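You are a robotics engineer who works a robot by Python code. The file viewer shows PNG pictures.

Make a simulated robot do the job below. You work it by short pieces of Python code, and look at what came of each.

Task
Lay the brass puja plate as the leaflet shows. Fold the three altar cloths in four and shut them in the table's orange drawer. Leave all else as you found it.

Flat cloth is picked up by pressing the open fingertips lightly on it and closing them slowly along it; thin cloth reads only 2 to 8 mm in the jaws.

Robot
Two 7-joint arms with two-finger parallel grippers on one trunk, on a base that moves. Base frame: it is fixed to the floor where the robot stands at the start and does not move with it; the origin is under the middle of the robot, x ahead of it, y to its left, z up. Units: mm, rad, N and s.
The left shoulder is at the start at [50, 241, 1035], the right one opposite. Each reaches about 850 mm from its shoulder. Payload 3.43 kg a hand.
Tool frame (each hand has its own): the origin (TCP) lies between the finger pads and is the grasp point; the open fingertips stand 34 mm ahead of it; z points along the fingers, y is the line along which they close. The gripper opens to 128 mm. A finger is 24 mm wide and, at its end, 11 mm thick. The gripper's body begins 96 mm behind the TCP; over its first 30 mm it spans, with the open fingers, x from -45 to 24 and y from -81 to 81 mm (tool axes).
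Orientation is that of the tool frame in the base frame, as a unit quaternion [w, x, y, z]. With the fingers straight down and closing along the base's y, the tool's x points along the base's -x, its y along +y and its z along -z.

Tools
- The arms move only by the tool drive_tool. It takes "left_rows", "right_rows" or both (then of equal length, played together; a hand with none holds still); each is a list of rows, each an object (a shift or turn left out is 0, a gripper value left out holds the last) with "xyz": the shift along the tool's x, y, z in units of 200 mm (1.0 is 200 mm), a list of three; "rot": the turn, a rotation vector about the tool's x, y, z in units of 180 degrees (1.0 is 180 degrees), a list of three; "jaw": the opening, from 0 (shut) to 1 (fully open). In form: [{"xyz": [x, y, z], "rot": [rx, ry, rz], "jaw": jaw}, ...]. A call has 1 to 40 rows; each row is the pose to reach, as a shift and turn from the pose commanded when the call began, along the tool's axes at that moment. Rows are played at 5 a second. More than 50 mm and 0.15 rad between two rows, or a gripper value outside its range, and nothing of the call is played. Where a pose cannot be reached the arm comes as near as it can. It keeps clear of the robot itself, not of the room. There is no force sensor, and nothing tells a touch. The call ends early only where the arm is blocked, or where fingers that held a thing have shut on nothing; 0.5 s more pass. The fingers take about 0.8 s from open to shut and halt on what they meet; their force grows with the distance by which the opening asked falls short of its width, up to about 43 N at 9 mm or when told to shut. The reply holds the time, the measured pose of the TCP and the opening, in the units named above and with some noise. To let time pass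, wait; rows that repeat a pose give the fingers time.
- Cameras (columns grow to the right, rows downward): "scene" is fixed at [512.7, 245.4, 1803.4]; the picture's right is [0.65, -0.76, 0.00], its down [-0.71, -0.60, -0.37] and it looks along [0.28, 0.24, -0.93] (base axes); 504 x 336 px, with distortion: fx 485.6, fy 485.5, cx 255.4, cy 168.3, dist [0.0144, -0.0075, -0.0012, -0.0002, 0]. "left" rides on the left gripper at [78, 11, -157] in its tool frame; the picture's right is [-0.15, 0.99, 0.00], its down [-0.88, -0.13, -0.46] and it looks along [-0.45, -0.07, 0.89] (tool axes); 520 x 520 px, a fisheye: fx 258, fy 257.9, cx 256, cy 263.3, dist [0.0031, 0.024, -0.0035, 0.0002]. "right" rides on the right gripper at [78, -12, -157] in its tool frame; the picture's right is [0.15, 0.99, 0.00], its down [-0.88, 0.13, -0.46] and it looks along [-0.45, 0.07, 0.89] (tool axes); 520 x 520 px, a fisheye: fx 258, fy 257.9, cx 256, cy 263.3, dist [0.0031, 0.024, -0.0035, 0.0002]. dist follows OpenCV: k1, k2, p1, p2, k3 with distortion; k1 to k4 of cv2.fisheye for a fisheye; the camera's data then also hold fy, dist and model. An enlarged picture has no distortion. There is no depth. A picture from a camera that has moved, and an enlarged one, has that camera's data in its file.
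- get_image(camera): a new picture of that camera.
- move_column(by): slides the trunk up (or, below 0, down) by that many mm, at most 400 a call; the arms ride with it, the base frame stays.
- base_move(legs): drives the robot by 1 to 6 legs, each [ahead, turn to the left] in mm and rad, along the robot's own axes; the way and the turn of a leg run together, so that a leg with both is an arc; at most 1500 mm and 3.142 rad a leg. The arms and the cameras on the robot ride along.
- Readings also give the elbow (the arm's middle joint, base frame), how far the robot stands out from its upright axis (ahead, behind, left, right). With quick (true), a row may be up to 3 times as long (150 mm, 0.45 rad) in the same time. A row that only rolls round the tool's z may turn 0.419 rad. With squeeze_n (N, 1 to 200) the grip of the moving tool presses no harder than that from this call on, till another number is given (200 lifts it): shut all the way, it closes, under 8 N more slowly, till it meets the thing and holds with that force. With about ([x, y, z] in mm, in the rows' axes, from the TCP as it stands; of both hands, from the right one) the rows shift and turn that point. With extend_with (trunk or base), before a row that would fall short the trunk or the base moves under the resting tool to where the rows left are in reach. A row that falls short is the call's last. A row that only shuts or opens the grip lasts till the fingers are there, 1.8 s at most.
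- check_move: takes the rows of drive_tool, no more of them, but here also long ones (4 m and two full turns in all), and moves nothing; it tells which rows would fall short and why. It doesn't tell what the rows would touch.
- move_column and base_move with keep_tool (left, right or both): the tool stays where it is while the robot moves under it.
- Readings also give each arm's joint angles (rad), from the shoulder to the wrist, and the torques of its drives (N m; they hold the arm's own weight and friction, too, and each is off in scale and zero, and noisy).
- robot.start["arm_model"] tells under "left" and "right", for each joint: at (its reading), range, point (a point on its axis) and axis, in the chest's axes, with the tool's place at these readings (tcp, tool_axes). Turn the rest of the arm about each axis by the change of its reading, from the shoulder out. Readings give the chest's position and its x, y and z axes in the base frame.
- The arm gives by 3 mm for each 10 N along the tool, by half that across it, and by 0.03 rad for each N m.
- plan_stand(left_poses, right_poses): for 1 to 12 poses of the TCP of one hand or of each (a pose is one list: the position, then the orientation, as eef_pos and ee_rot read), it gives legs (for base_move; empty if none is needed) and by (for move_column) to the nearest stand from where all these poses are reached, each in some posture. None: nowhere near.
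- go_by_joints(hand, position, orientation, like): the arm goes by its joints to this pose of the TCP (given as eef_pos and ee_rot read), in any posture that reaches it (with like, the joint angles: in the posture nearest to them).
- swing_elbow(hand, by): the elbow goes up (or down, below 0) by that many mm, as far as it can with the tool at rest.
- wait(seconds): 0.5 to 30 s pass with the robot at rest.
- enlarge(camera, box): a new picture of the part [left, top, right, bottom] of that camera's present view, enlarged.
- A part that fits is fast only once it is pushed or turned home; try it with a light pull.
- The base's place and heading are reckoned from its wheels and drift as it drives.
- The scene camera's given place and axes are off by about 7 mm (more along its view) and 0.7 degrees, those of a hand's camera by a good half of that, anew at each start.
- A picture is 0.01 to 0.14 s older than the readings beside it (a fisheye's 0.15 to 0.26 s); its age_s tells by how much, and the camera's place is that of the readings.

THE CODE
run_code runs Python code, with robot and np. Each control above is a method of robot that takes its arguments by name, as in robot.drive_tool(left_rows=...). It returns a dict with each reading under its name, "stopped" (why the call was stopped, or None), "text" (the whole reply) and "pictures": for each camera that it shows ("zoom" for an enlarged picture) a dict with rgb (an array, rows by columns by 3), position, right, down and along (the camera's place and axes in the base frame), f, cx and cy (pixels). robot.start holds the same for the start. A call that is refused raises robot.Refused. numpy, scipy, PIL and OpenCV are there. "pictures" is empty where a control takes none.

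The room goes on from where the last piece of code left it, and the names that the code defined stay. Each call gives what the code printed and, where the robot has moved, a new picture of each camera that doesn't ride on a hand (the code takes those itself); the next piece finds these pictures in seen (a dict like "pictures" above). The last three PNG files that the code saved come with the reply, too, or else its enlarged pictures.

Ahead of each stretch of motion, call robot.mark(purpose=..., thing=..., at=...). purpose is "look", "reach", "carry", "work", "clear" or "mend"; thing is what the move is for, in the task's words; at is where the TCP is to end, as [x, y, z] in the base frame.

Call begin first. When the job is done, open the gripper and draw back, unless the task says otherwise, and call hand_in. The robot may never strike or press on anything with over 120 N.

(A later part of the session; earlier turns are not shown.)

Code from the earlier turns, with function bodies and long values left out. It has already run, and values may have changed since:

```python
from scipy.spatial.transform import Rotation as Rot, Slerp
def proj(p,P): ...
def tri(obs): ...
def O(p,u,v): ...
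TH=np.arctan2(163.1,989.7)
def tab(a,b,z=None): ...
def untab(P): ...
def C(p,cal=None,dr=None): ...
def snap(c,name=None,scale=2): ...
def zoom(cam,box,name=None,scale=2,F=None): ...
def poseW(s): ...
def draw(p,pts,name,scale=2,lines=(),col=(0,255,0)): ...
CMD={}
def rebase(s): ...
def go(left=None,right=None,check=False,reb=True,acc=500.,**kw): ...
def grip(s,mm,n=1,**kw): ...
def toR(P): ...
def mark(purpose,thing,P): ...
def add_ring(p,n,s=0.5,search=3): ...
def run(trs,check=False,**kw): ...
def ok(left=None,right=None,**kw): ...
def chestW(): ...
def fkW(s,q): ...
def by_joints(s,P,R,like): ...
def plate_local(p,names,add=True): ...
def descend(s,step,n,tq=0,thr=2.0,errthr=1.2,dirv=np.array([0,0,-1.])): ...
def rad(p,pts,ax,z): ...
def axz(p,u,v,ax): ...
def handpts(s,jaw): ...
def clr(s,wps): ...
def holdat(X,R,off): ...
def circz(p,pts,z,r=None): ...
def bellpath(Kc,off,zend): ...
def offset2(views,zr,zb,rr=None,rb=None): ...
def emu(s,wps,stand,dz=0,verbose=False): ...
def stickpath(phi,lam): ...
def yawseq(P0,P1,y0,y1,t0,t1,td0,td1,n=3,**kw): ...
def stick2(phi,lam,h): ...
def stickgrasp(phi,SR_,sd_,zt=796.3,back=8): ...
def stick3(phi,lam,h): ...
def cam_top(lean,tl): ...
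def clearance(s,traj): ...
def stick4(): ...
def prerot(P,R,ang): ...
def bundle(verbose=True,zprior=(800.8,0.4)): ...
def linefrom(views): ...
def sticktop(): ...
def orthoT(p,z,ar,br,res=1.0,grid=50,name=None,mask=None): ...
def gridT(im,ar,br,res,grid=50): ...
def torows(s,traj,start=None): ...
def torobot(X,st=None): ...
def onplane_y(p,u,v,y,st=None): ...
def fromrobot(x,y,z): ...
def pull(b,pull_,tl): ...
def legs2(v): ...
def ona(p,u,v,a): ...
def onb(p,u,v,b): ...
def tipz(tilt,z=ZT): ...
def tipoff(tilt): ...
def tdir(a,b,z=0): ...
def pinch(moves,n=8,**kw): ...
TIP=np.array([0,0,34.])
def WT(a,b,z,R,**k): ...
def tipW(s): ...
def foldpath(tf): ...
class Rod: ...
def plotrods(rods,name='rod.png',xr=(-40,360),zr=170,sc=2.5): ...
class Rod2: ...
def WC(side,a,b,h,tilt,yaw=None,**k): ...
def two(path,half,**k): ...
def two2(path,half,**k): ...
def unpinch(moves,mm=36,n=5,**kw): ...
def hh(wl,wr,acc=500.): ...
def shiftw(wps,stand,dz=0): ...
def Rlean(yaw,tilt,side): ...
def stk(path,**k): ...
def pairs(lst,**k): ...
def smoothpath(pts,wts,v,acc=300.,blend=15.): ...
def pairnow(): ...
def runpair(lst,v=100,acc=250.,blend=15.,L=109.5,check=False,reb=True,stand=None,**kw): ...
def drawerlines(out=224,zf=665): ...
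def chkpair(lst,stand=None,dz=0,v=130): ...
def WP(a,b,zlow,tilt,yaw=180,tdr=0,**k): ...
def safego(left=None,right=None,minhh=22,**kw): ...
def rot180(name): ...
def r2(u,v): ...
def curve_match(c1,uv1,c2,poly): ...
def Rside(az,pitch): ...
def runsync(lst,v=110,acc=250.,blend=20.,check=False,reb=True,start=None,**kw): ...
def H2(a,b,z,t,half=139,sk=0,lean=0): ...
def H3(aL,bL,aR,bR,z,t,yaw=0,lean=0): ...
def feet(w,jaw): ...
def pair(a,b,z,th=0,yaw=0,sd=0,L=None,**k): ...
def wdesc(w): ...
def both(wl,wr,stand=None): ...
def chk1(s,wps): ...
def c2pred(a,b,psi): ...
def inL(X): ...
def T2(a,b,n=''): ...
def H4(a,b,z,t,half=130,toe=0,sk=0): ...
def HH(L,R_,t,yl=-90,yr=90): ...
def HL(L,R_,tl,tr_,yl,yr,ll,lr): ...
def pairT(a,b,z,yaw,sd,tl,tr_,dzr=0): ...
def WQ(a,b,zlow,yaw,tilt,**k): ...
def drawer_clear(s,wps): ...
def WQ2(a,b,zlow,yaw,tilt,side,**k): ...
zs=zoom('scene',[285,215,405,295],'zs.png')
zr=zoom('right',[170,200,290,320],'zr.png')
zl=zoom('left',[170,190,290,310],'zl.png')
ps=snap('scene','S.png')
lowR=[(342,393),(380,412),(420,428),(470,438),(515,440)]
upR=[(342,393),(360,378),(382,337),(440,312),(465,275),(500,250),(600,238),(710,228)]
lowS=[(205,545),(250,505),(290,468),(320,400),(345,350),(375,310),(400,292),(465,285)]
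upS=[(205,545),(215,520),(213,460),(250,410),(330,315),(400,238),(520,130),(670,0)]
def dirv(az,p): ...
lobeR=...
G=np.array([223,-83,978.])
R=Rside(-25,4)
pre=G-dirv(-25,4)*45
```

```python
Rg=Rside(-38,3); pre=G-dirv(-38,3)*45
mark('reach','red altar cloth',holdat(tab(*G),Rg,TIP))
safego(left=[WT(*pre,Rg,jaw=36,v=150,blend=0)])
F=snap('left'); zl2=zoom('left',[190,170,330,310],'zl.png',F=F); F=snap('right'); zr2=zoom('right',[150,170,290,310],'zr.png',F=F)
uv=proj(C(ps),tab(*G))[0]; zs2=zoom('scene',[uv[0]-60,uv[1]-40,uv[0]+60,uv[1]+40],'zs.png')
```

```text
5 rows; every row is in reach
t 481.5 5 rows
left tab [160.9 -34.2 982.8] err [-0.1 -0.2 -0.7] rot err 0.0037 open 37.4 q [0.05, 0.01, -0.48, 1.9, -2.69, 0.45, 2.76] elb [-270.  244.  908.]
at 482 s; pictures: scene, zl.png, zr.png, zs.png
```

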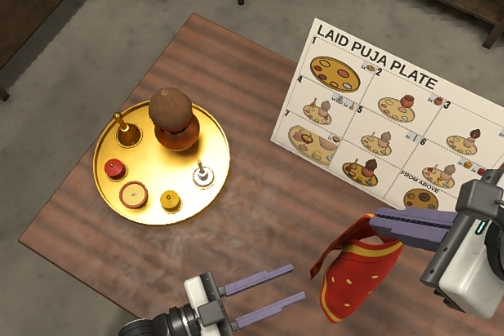

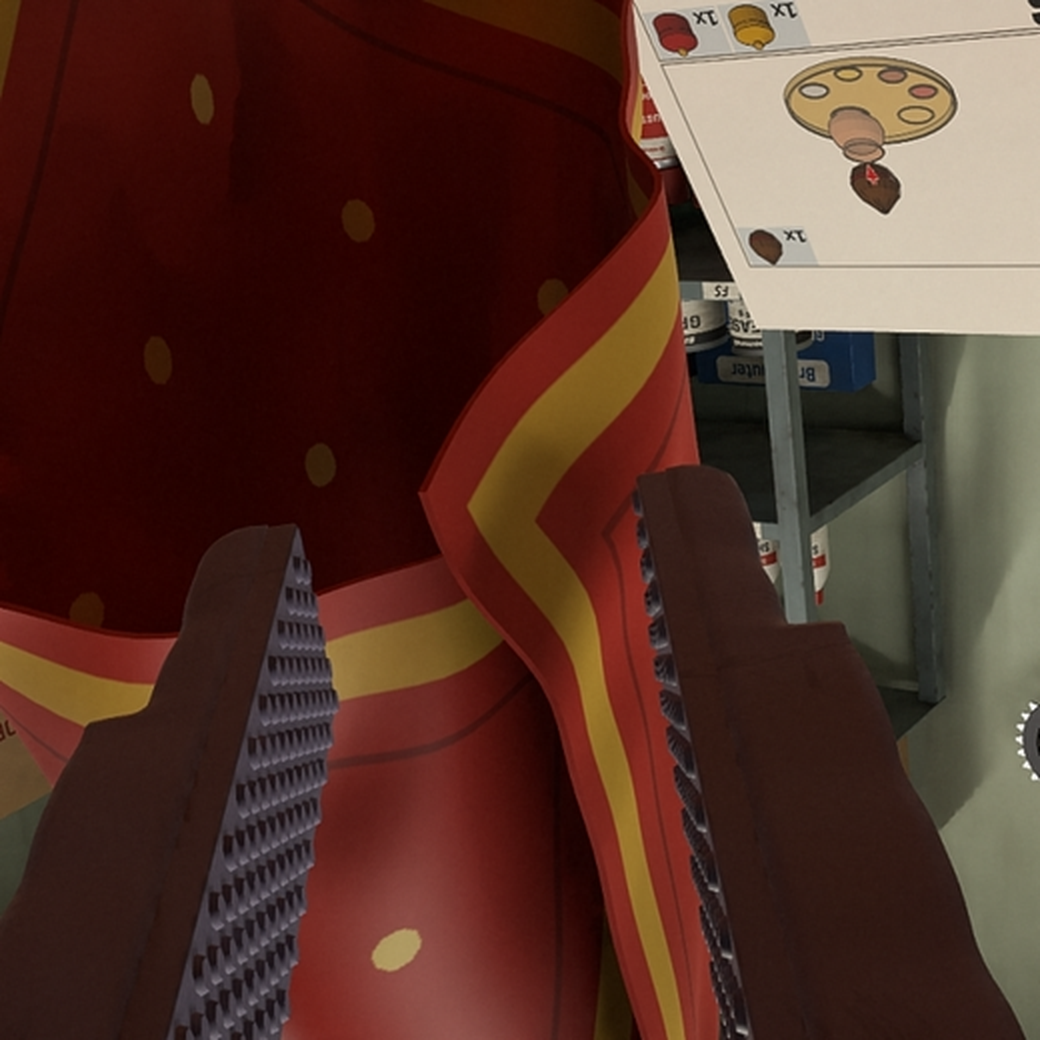

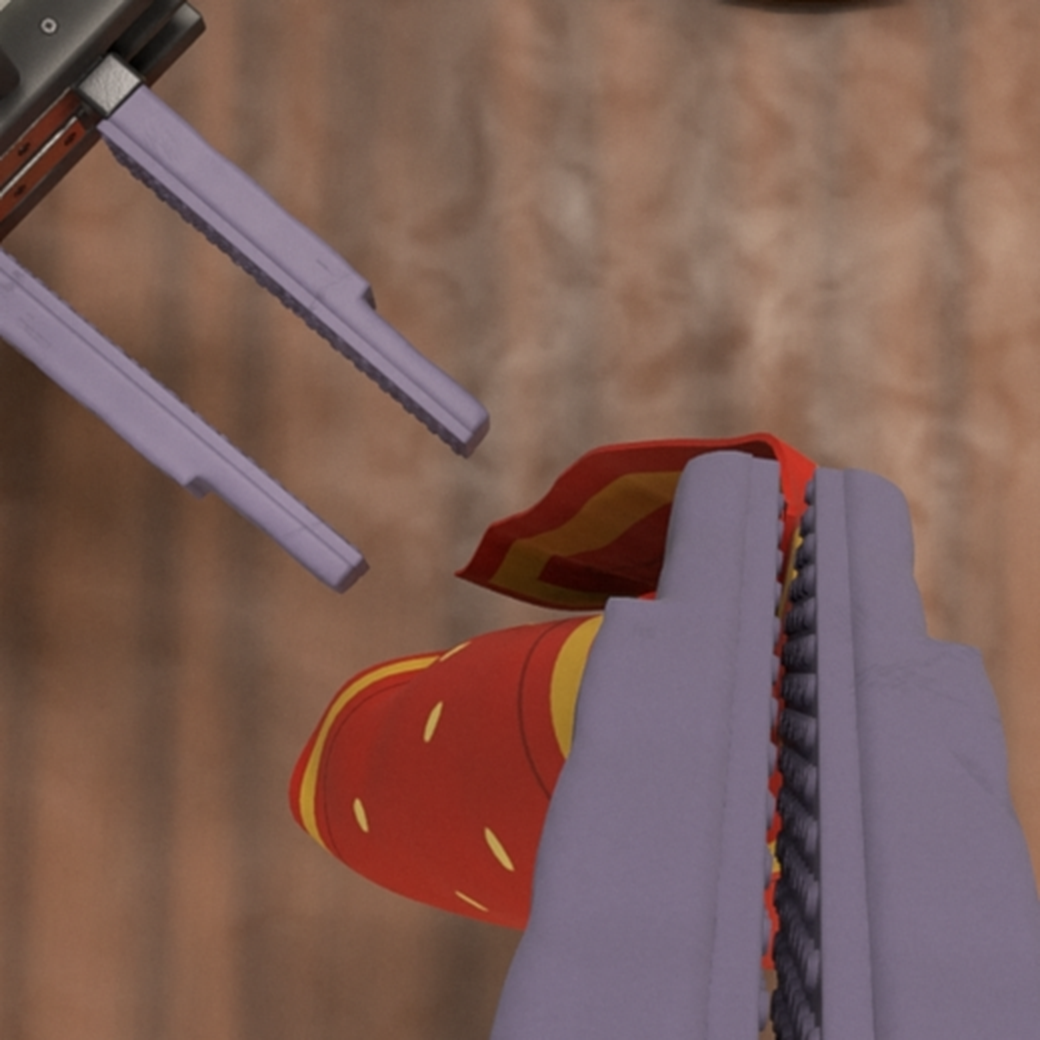

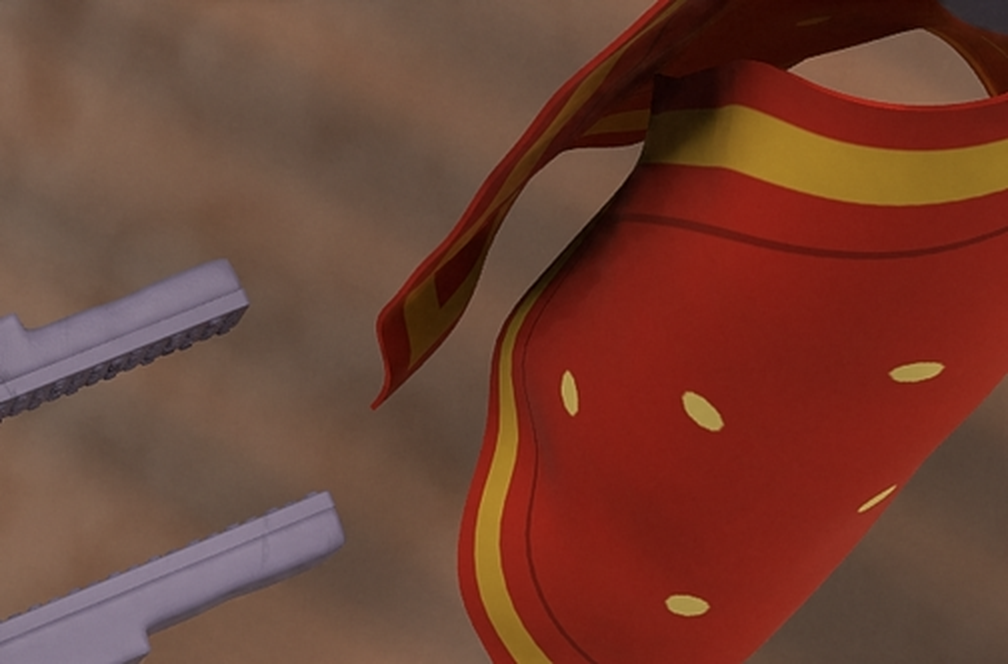

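```python
PL,RLn=poseW('left'); tipL=PL+RLn@TIP
for nm,o in dict(corner=[O(zl2,420,493),O(zr2,455,573)],cornerLL=[O(zl2,420,493),O(zl,359,395)],so=[O(zl2,468,508),O(zr2,488,583)],si=[O(zl2,537,521),O(zr2,538,580)],siLL=[O(zl2,537,521),O(zl,487,430)],rl=[O(zl2,605,536),O(zl,562,446)]).items():
    X,e=tri(o); print(nm,untab(X).round(1),inL(X),e)
lobeR=[(600,616),(520,626),(470,638),(440,652),(380,662),(335,690),(305,740),(290,790)]
for uv in [(440,556),(380,575),(320,593),(175,635),(100,633)]:
    X=curve_match(zl2,uv,zr2,lobeR); print(uv,X,inL(tab(*X[0])))
lowR=[(455,573),(490,590),(530,603),(570,609),(610,609)]
for uv in [(445,440),(490,375),(560,305),(620,240)]:
    X=curve_match(zl2,uv,zr2,lowR); print('low',uv,X,inL(tab(*X[0])))
# fingertips as seen by right cam
draw(zr2,[tipL+RLn@np.array([x,y,0]) for x in(-12,12) for y in(-18.5,18.5)],'zr.png')
```

```text
corner [203.6 -76.3 977.8] [ 1.7 -6.8 25.7] [0.7, 0.7]
cornerLL [204.  -77.5 977.8] [ 1.6 -7.4 26.8] [0.3, 0.3]
so [213.2 -78.7 983.3] [-4.3 -2.8 34.4] [0.3, 0.3]
si [226.1 -78.4 989.6] [-11.1   5.5  44. ] [0.2, 0.2]
siLL [225.4 -77.4 989.1] [-10.5   5.9  42.9] [0.2, 0.2]
rl [238.2 -76.  995.3] [-17.3  14.8  51.7] [0.4, 0.4]
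(440, 556) (array([220.4, -91.6, 994. ]), 0.0, array([514., 628.])) [-15.7  -8.4  47.4]
(380, 575) (array([211. , -94.2, 993.6]), 0.1, array([476., 636.])) [-15.  -16.3  41.7]
(320, 593) (array([203. , -98. , 993.7]), 0.1, array([444., 650.])) [-14.9 -24.2  37.7]
(175, 635) (array([ 182.7, -104.5,  992.5]), 0.1, array([361., 674.])) [-13.  -41.9  25.9]
(100, 633) (array([ 175.3, -110.2,  990.1]), 0.1, array([331., 696.])) [-10.4 -50.9  23.7]
low (445, 440) (array([211.1, -78.6, 973.5]), 0.0, array([483., 586.])) [ 5.6 -3.9 33.3]
low (490, 375) (array([225.8, -82.3, 969.4]), 0.0, array([538., 604.])) [ 8.9  2.2 47.3]
low (560, 305) (array([242.4, -82.3, 964.2]), 0.0, array([600., 609.])) [13.4 12.5 60.6]
low (620, 240) (array([247.1, -78.4, 956.5]), 3.3, array([610., 609.])) [21.  18.5 62.3]
at 482 s; pictures: zr.png
```

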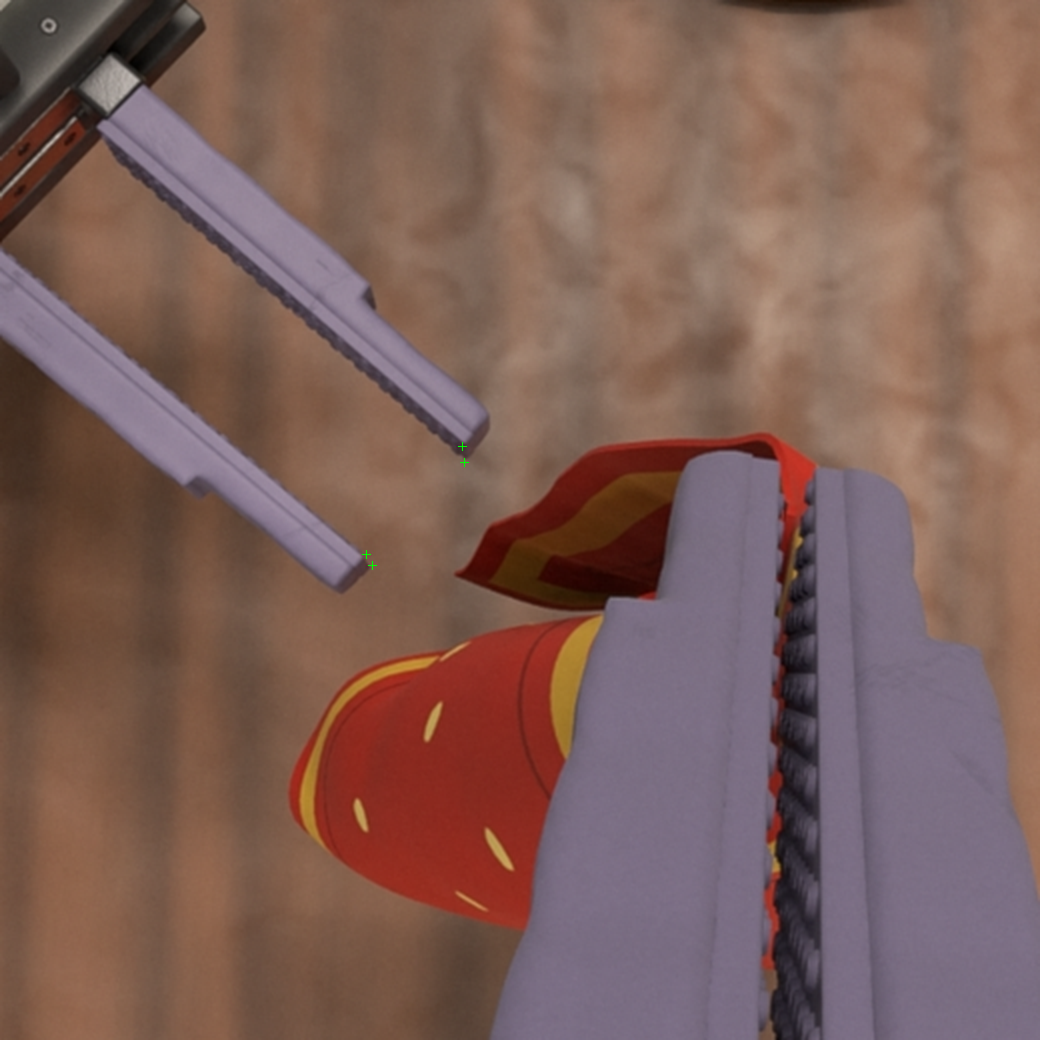

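```python
Gt=untab(tipL+RLn@np.array([-0.5,2,46.5])); print(Gt)
mark('reach','red altar cloth',holdat(tab(*Gt),Rg,TIP))
if safego(left=[WT(*Gt,Rg,jaw=32,v=70,blend=0)]) is not None:
    pinch({'left':np.zeros(3)},n=5)
F=snap('left'); zl3=zoom('left',[190,170,330,310],'zl.png',F=F); F=snap('right'); zr3=zoom('right',[150,170,290,310],'zr.png',F=F)
```

```text
[225.42908402 -82.30966786 978.85269053]
4 rows; every row is in reach
t 483.4 4 rows
left tab [198.4 -61.8 980.6] err [0.2 0.4 0. ] rot err 0.0029 open 31.4 q [0.18, -0.04, -0.51, 1.72, -2.73, 0.4, 2.79] elb [-232.  225.  915.]
t 490.7 6 rows
left tab [198.3 -61.8 980.4] err [0.3 0.5 0.2] rot err 0.0029 open 1.9 q [0.18, -0.04, -0.51, 1.72, -2.73, 0.4, 2.79] elb [-232.  225.  915.]
at 491 s; pictures: scene, zl.png, zr.png
```

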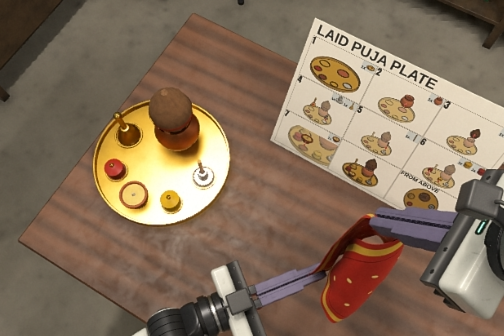

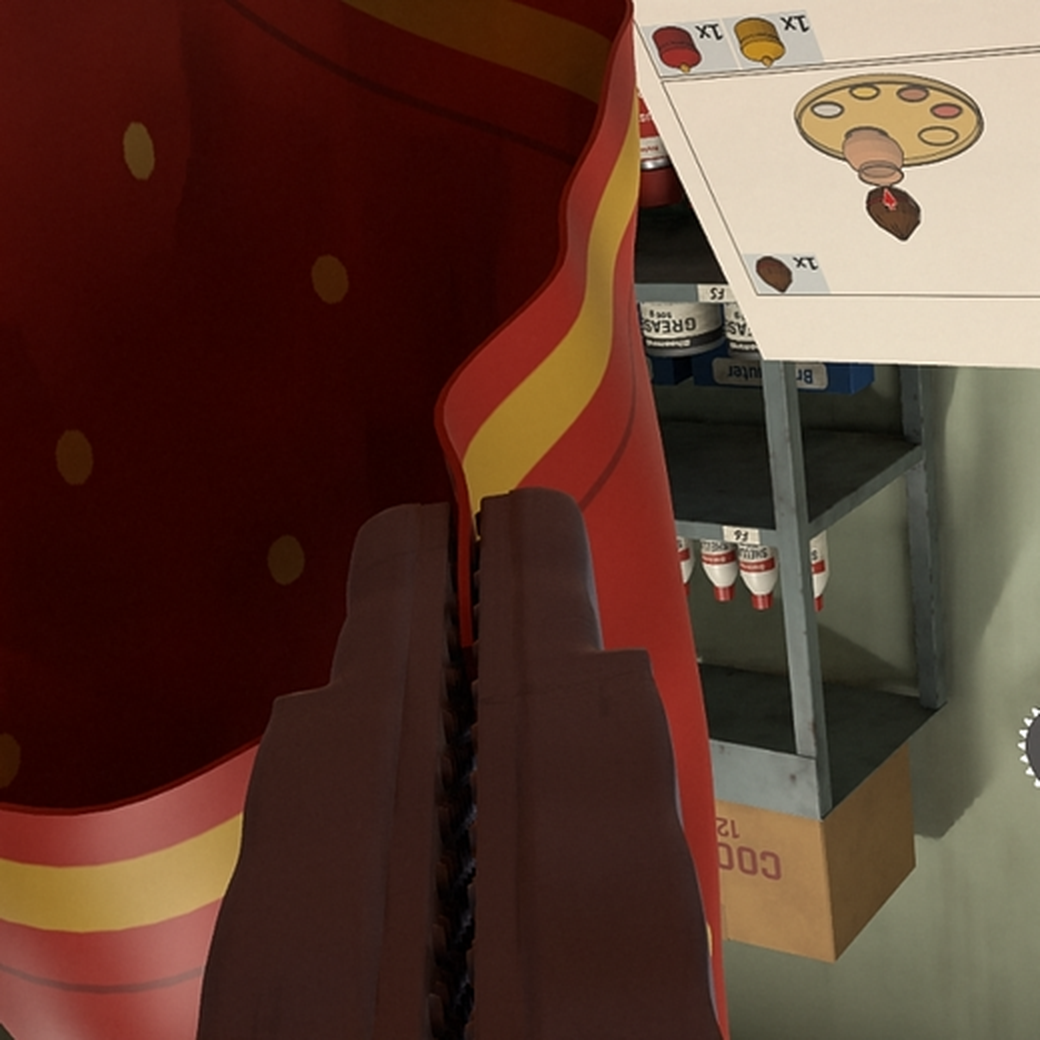

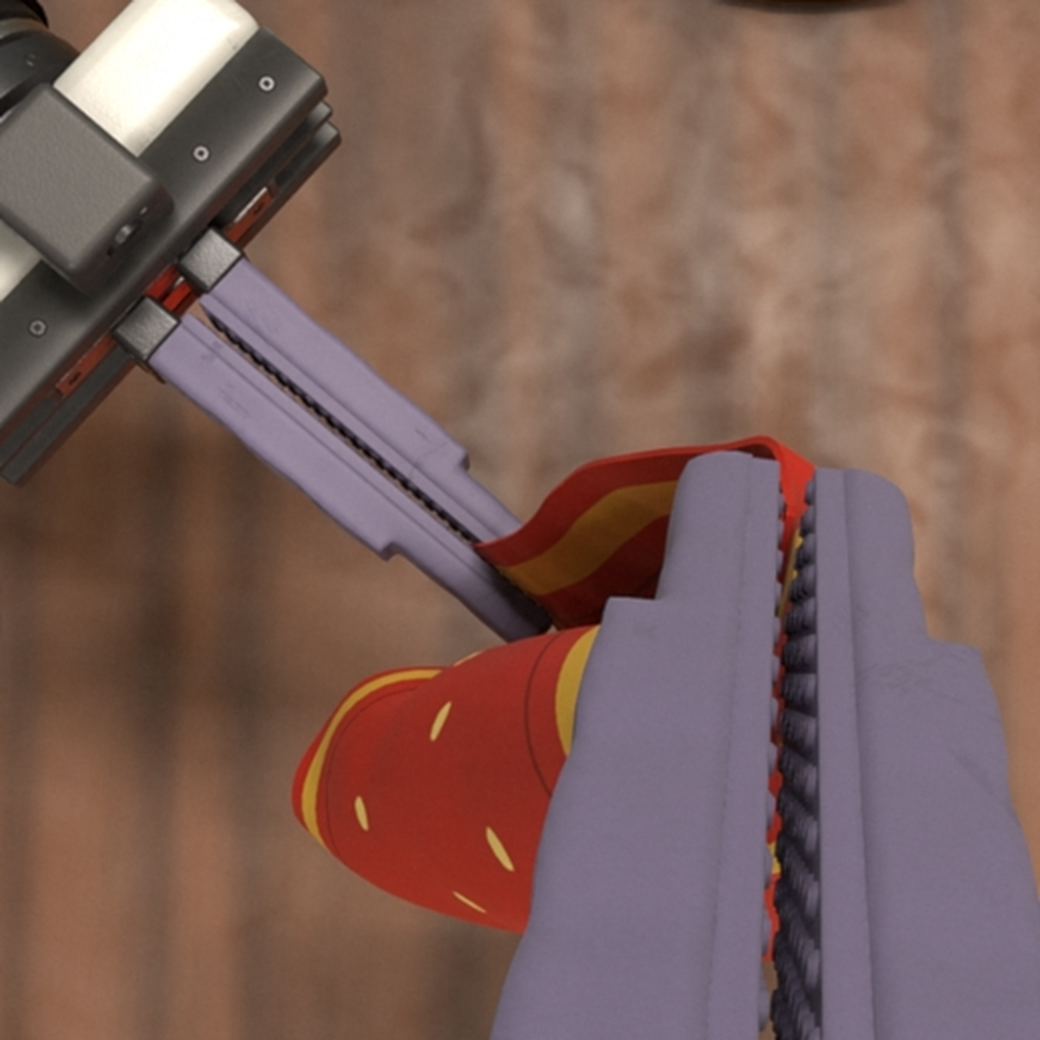

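```python
import types
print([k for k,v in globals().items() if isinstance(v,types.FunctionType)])
am=robot.start['arm_model']; 
for s in am:
    print(s, am[s].keys() if isinstance(am[s],dict) else type(am[s]))
print(am['left'])
```

```text
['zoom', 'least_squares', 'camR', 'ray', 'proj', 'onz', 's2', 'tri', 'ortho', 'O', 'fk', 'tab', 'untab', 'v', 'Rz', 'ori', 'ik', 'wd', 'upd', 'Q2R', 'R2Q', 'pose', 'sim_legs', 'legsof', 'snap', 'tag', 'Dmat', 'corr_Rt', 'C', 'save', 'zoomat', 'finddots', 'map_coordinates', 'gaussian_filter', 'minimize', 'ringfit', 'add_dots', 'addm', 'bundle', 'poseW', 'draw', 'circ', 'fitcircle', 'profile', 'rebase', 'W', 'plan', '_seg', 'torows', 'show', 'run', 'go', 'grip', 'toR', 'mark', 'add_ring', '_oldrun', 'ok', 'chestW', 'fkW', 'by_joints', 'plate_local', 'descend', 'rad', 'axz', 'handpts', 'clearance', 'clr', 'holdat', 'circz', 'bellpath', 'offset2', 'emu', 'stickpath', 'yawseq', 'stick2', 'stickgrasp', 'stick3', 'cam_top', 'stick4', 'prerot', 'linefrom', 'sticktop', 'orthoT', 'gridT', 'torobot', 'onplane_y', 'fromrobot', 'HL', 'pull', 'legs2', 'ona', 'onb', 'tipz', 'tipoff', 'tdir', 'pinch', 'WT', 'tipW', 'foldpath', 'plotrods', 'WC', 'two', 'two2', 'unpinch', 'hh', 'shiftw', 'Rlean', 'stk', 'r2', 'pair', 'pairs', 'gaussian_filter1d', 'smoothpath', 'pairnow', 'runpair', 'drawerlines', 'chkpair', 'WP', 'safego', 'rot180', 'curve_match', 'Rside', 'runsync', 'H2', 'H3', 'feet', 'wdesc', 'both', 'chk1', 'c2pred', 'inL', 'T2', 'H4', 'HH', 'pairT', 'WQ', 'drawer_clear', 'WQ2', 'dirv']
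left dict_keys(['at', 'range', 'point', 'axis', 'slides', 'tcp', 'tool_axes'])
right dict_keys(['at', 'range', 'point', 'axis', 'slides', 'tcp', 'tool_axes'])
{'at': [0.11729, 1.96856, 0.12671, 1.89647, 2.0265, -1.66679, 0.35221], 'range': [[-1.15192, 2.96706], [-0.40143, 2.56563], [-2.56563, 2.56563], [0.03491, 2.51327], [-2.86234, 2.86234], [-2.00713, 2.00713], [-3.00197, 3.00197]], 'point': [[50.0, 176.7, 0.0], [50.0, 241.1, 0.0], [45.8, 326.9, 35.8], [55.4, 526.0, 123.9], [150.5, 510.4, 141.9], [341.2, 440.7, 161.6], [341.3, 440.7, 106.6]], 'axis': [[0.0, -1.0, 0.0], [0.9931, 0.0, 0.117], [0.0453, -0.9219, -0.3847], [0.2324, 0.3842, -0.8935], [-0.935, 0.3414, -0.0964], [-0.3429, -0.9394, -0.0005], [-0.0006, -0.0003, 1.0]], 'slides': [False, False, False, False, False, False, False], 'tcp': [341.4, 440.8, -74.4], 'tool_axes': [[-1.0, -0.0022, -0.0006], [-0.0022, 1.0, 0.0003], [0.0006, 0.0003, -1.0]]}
at 491 s; pictures: none, as the robot has not moved
```

```python
from scipy.spatial.transform import Slerp
def Rtl(yaw,tilt,side):
    ax=np.array([np.sin(TH),-np.cos(TH),0]); return Rot.from_rotvec(ax*np.radians(tilt)).as_matrix()@Rlean(yaw,0,side)
def slerp(A,B,f): return Slerp([0,1],Rot.from_matrix([A,B]))(f).as_matrix()
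def H5(a,b,z,t,span=258,ln=-55,sk=0,dz=0): return ((a+sk,b,z),Rtl(-90,t,0),(a-sk,b-span,z+dz),Rtl(270,t,ln))
rebase('left'); rebase('right')
L0=tipW('left'); R0_=tipW('right'); print(L0,R0_,np.linalg.norm(L0-R0_))
end=H5(300,45,1130,20,span=252)
def mid(f):
    c=(1-f)*(L0+R0_)/2+f*(np.array(end[0])+np.array(end[2]))/2
    d0=(R0_-L0)/np.linalg.norm(R0_-L0); d1=np.array([0,-1,0.]); ang=np.arccos(d0@d1)
    d=(np.sin((1-f)*ang)*d0+np.sin(f*ang)*d1)/np.sin(ang); sp=252 if f>0.1 else 258
    return (tuple(c-d*sp/2),slerp(CMD['left'][1],end[1],f),tuple(c+d*sp/2),slerp(CMD['right'][1],end[3],f))
spread=[mid(f) for f in(0.2,0.4,0.6,0.8)]+[end]
for s_ in spread: print(np.round(s_[0]),np.round(s_[2]))
print(runsync(spread,v=130,check=True))
lay=[H5(300,45,1084,20),H5(225,45,1062,25),H5(105,45,1052,25),H5(40,45,953,10),H5(120,45,900,0),H5(230,45,830,-7),H5(250,45,813,-7)]
print(runsync(spread+lay,v=250,check=True))
```

```text
[225.05151435 -82.72042875 978.63897014] [ 255.81766203 -105.01717131 1239.61298449] 263.7254950488825
[239. -44. 997.] [ 266. -138. 1229.]
[ 253.  -10. 1020.] [ 276. -168. 1215.]
[ 268.   18. 1052.] [ 284. -191. 1192.]
[ 284.   37. 1089.] [ 292. -204. 1162.]
[ 300   45 1130] [ 300 -207 1130]
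span 249..262 hands 227 {'left': {}, 'right': {}}
17 rows; every row is in reach
True
span 249..262 hands 227 {'left': {'table': 12.0}, 'right': {'table': 2.2}}
37 rows; left hand would fall short: row 35, 36, 37 (row 35: the arm is stretched; short by 15.0 mm and 0.017 rad; no clear posture reaches the last pose from here; it does with the base 100.0 mm ahead and 0.0 to the left; it does with the tool turned by [0.087, -0.524, 0.0] rad about the base axes; with extend_with the robot looks for a place from which the rows are in reach)
right hand would fall short: row 34, 35, 36, 37 (row 34: the arm is stretched; short by 6.0 mm and 0.0 rad; the last pose is in reach with the trunk moved by -200.0 mm; with extend_with the robot looks for a place from which the rows are in reach)
False
at 491 s; pictures: scene
```

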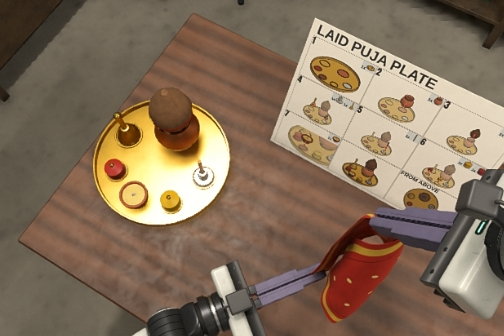

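```python
mark('work','red altar cloth',holdat(tab(*end[0]),end[1],TIP))
runsync(spread,v=130)
pl=snap('left','L.png'); pr=snap('right','R.png'); ps=snap('scene','S.png')
```

```text
span 249..262 hands 227 {'left': {}, 'right': {}}
17 rows; every row is in reach
t 495.3 17 rows
left tab [ 288.2   46.5 1162. ] err [ 0.4 -1.4 -0.1] rot err 0.006 open 1.9 q [1.62, -0.09, -0.84, 0.77, -2.34, 1.81, 2.21] elb [   4.  207. 1245.]
right tab [ 292.2 -235.  1148.6] err [ 1.1  0.4 -0.3] rot err 0.0022 open 2.4 q [1.51, 0.63, -1.04, 0.66, -1.03, 1.54, -1.67] elb [ -41. -403. 1210.]
at 497 s; pictures: scene, L.png, R.png, S.png
```

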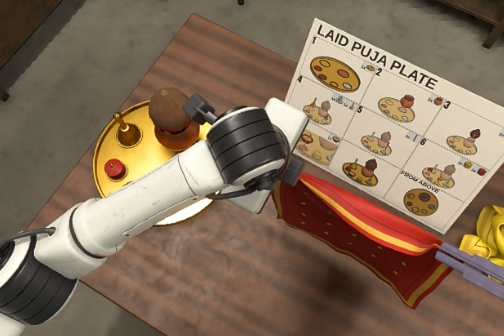

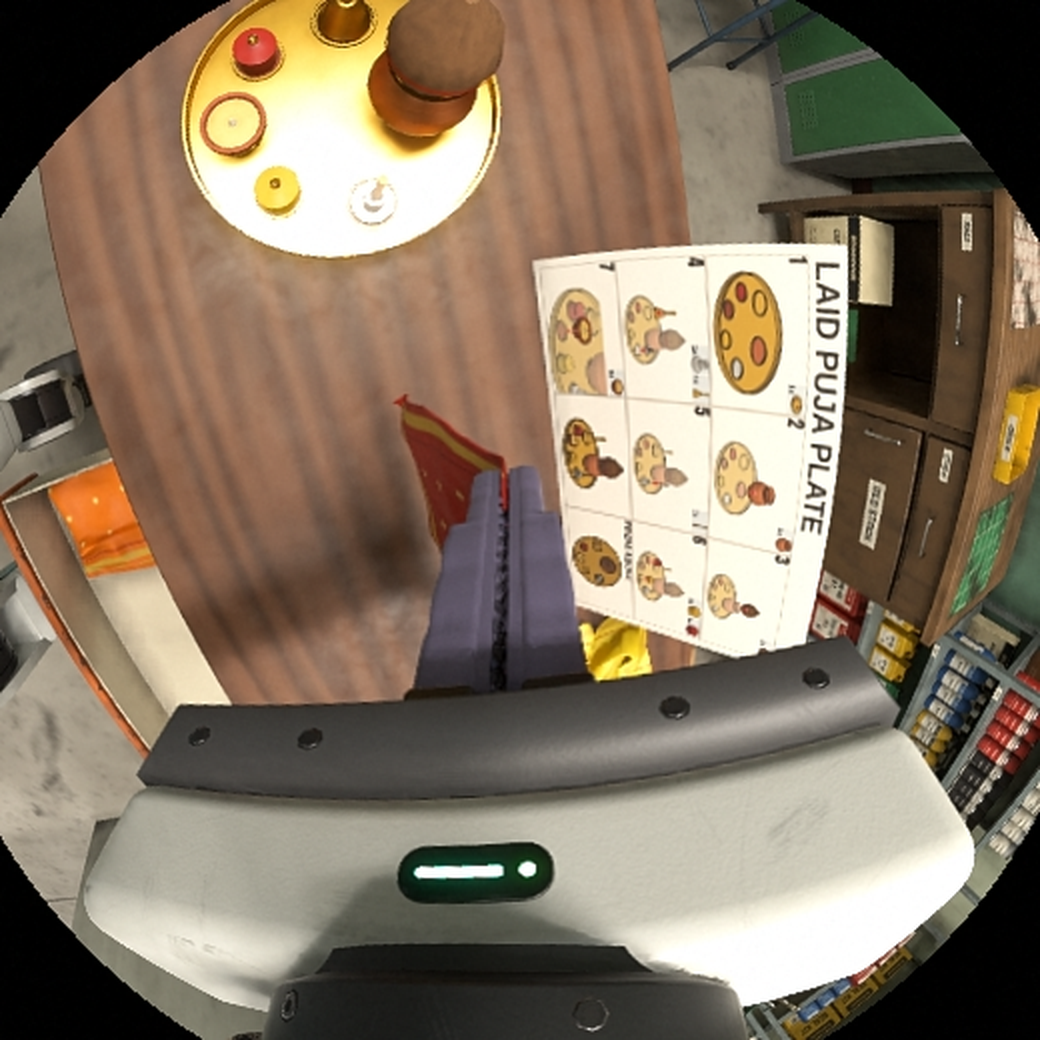

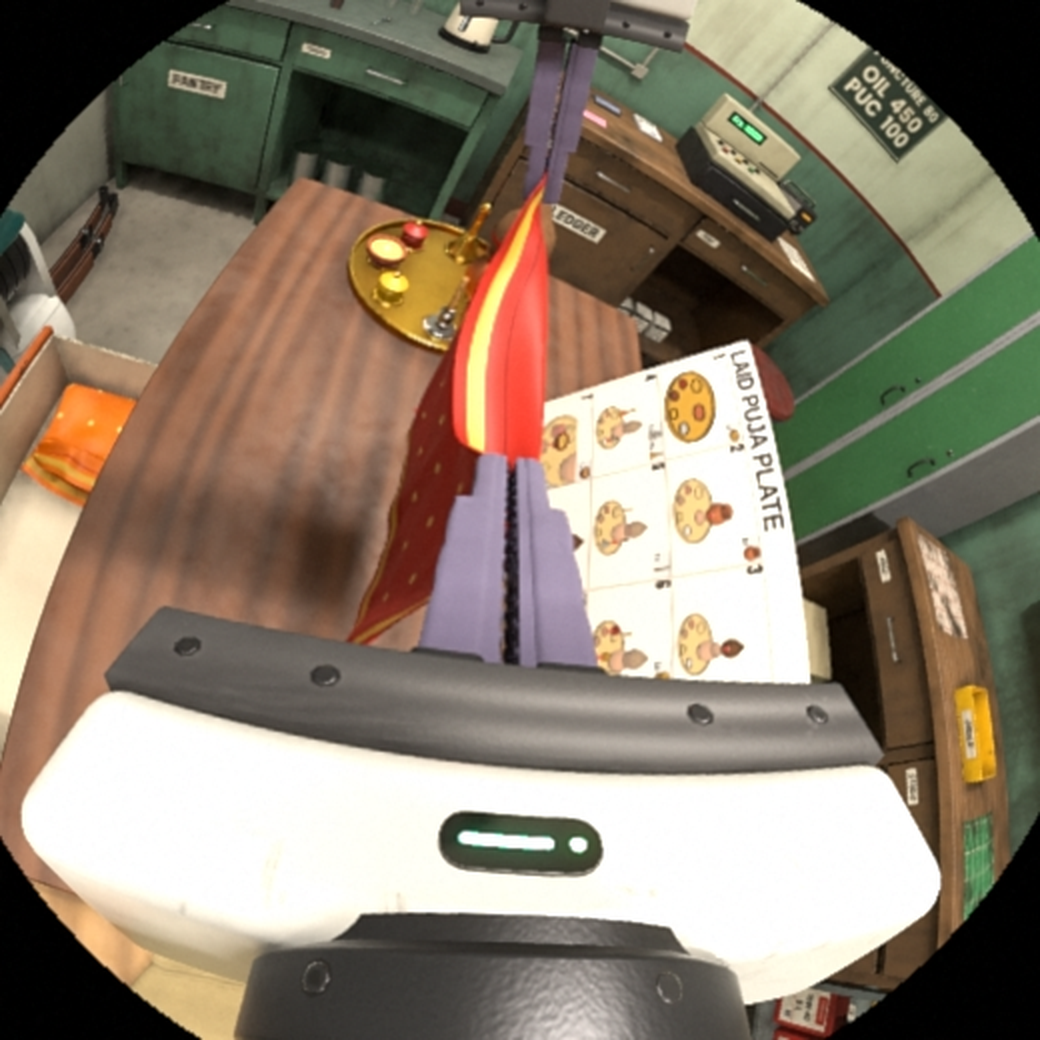

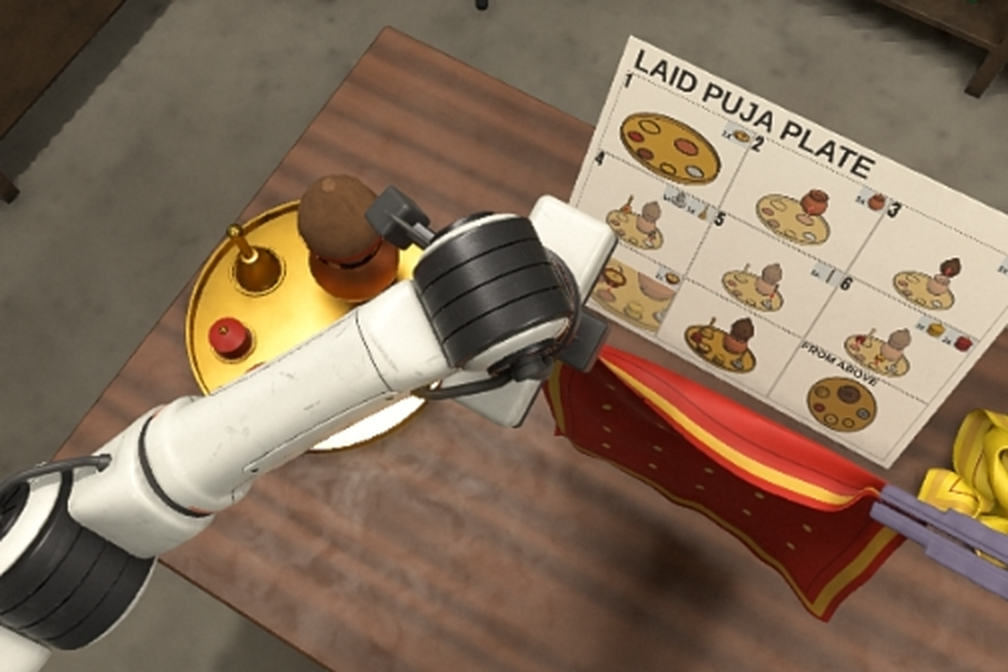

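```python
zs=zoom('scene',[260,160,460,320],'zs.png',F=ps); zr=zoom('right',[150,80,330,340],'zr.png',F=pr); zl=zoom('left',[180,180,280,290],'zl.png',F=pl)
```

```text
at 497 s; pictures: zs.png, zr.png, zl.png
```

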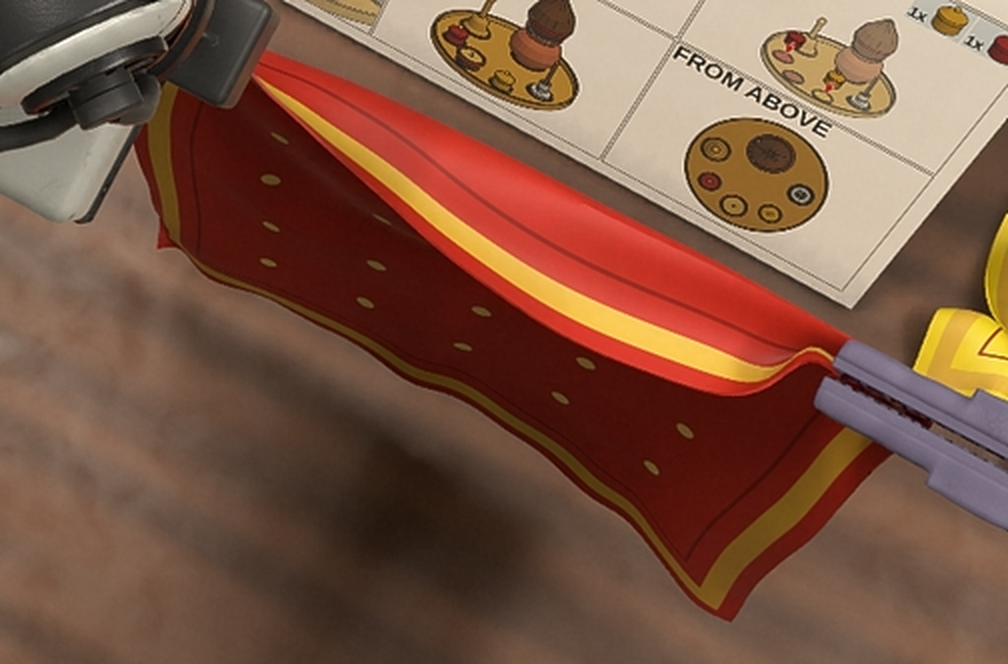

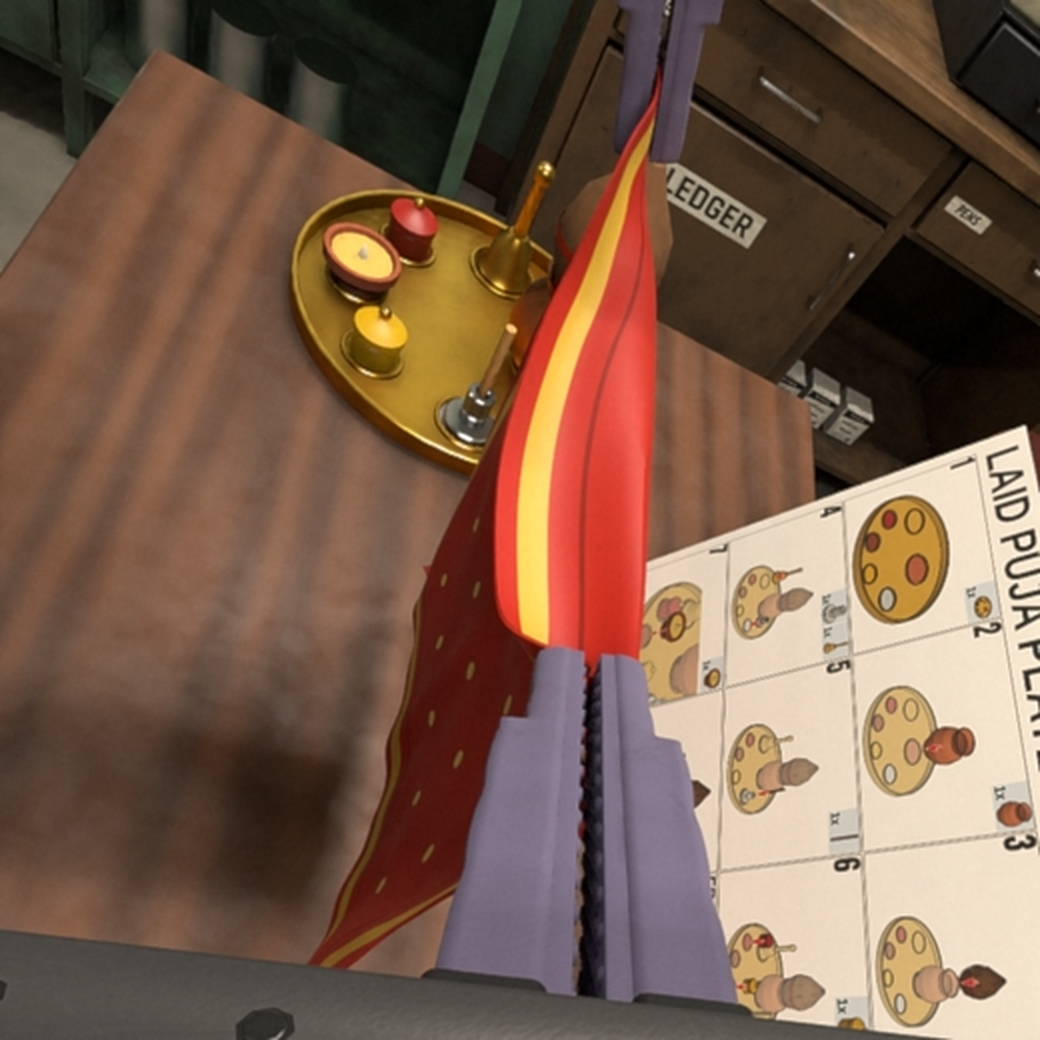

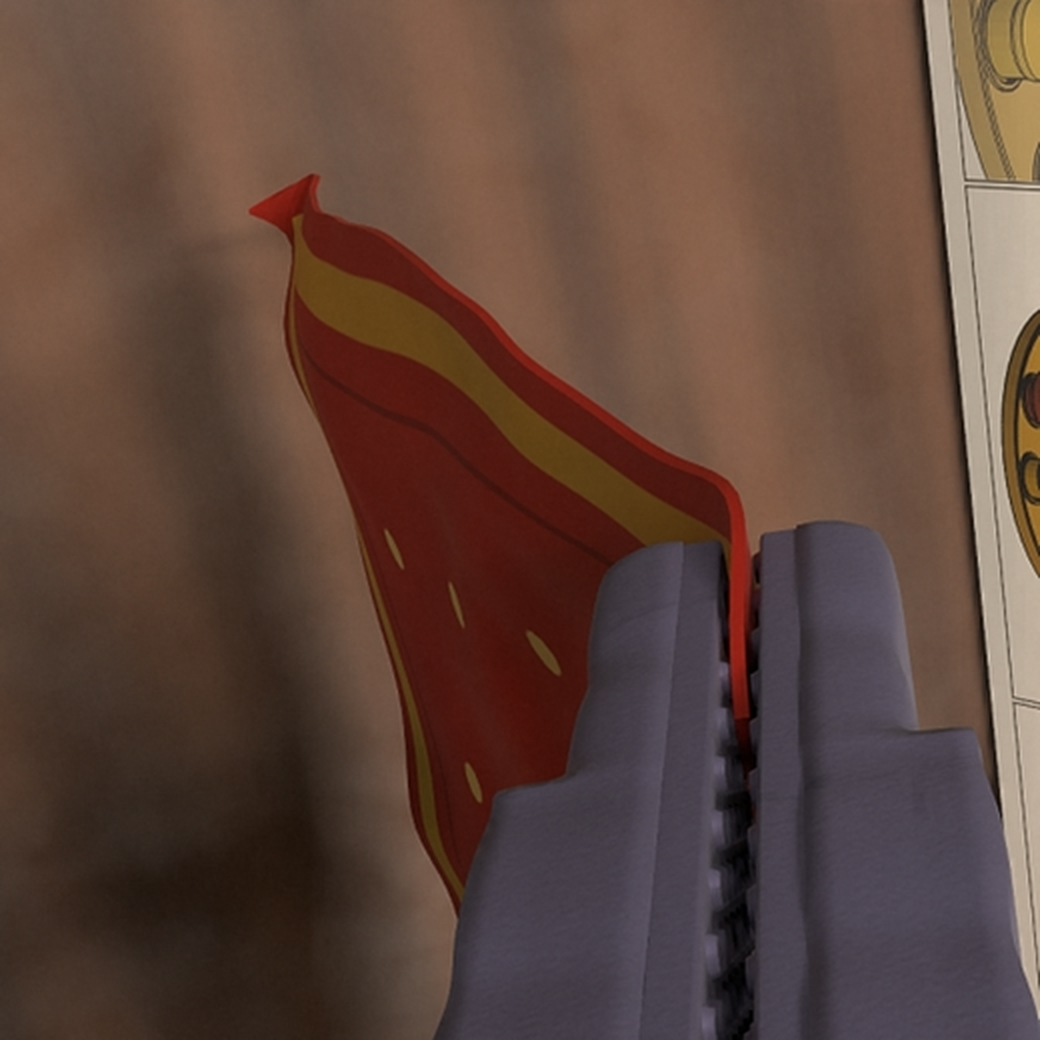

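```python
for nm,o in dict(LL=[O(zs,158,246),O(zl,250,210),O(zr,424,568)],LL2=[O(zl,250,210),O(zr,424,568)],LRstripe=[O(zs,709,606),O(zr,322,965)],LR=[O(zs,731,621),O(pr,343,645)]).items():
    X,e=tri(o); print(nm,untab(X).round(1),e)
lowS=[(165,248),(215,280),(270,300),(340,345),(415,388),(480,412),(560,475),(640,535),(700,605),(731,621)]
for uv in [(413,615),(400,690),(386,750),(382,800),(358,870),(330,930)]: print(uv,curve_match(zr,uv,zs,lowS))
topS=[(255,78),(330,160),(420,240),(520,310),(620,362),(730,396),(765,388),(800,358),(835,365)]
for uv in [(600,210),(550,300),(510,410),(496,500),(498,600)]: print('top',uv,curve_match(zr,uv,zs,topS))
```

```text
LL [301.   40.4 850.5] [12.1, 8.6, 4.8]
LL2 [300.2  32.2 853.1] [1.2, 1.2]
LRstripe [ 281.2 -238.1  893.9] [7.8, 7.8]
LR [ 273.3 -245.1  912.1] [5.2, 5.2]
(413, 615) (array([296.1, -29.5, 885.7]), 0.0, array([308., 324.]))
(400, 690) (array([302.4, -63.6, 858. ]), 0.1, array([371., 363.]))
(386, 750) (array([ 295.6, -124.5,  898. ]), 0.1, array([497., 425.]))
(382, 800) (array([ 305.9, -133.7,  856.3]), 0.1, array([507., 433.]))
(358, 870) (array([ 302.9, -172.4,  845.9]), 0.1, array([573., 485.]))
(330, 930) (array([ 293.9, -210.1,  857.3]), 0.0, array([645., 541.]))
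top (600, 210) (array([ 294.6,    0. , 1120.5]), 0.1, array([305., 133.]))
top (550, 300) (array([ 283.2,  -51.9, 1113.4]), 0.0, array([416., 237.]))
top (510, 410) (array([ 273.6, -128.2, 1128.1]), 0.7, array([612., 358.]))
top (496, 500) (array([ 282.4, -131.8, 1098.1]), 1.7, array([612., 358.]))
top (498, 600) (array([ 296.9, -138. , 1059.6]), 0.0, array([616., 360.]))
at 497 s; pictures: none, as the robot has not moved
```

```python
SP=260
drag=[H5(298,47,1090,22,SP),H5(215,47,1062,25,SP),H5(85,47,1050,25,SP)]
rest=[H5(20,47,953,10,SP),H5(100,47,900,0,SP,-48),H5(180,47,835,-5,SP,-42),H5(200,47,815,-5,SP,-42)]
print(runsync(drag+rest,v=250,check=True))
```

```text
span 254..260 hands 235 {'left': {'table': 14.3}, 'right': {'table': 6.3}}
19 rows; every row is in reach
True
at 497 s; pictures: scene
```

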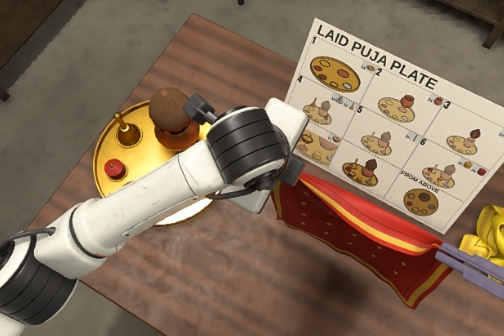

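```python
mark('work','red altar cloth',holdat(tab(*drag[-1][0]),drag[-1][1],TIP))
runsync(drag,v=110)
pl=snap('left','L.png'); pr=snap('right','R.png'); ps=snap('scene','S.png')
```

```text
span 254..260 hands 235 {'left': {}, 'right': {}}
15 rows; every row is in reach
t 502.3 15 rows
left tab [  70.5   47.4 1080.9] err [ 0.2 -0.4 -0.1] rot err 0.0112 open 1.9 q [2.7, -0.01, -2.4, 2.03, -1.02, 0.64, 3.0] elb [-156.  231. 1490.]
right tab [  76.5 -240.3 1068.4] err [ 0.4 -0.5 -0.7] rot err 0.0107 open 2.4 q [0.93, 1.48, -0.97, 1.91, -0.73, 0.97, -1.68] elb [-258. -541. 1199.]
at 503 s; pictures: scene, L.png, R.png, S.png
```

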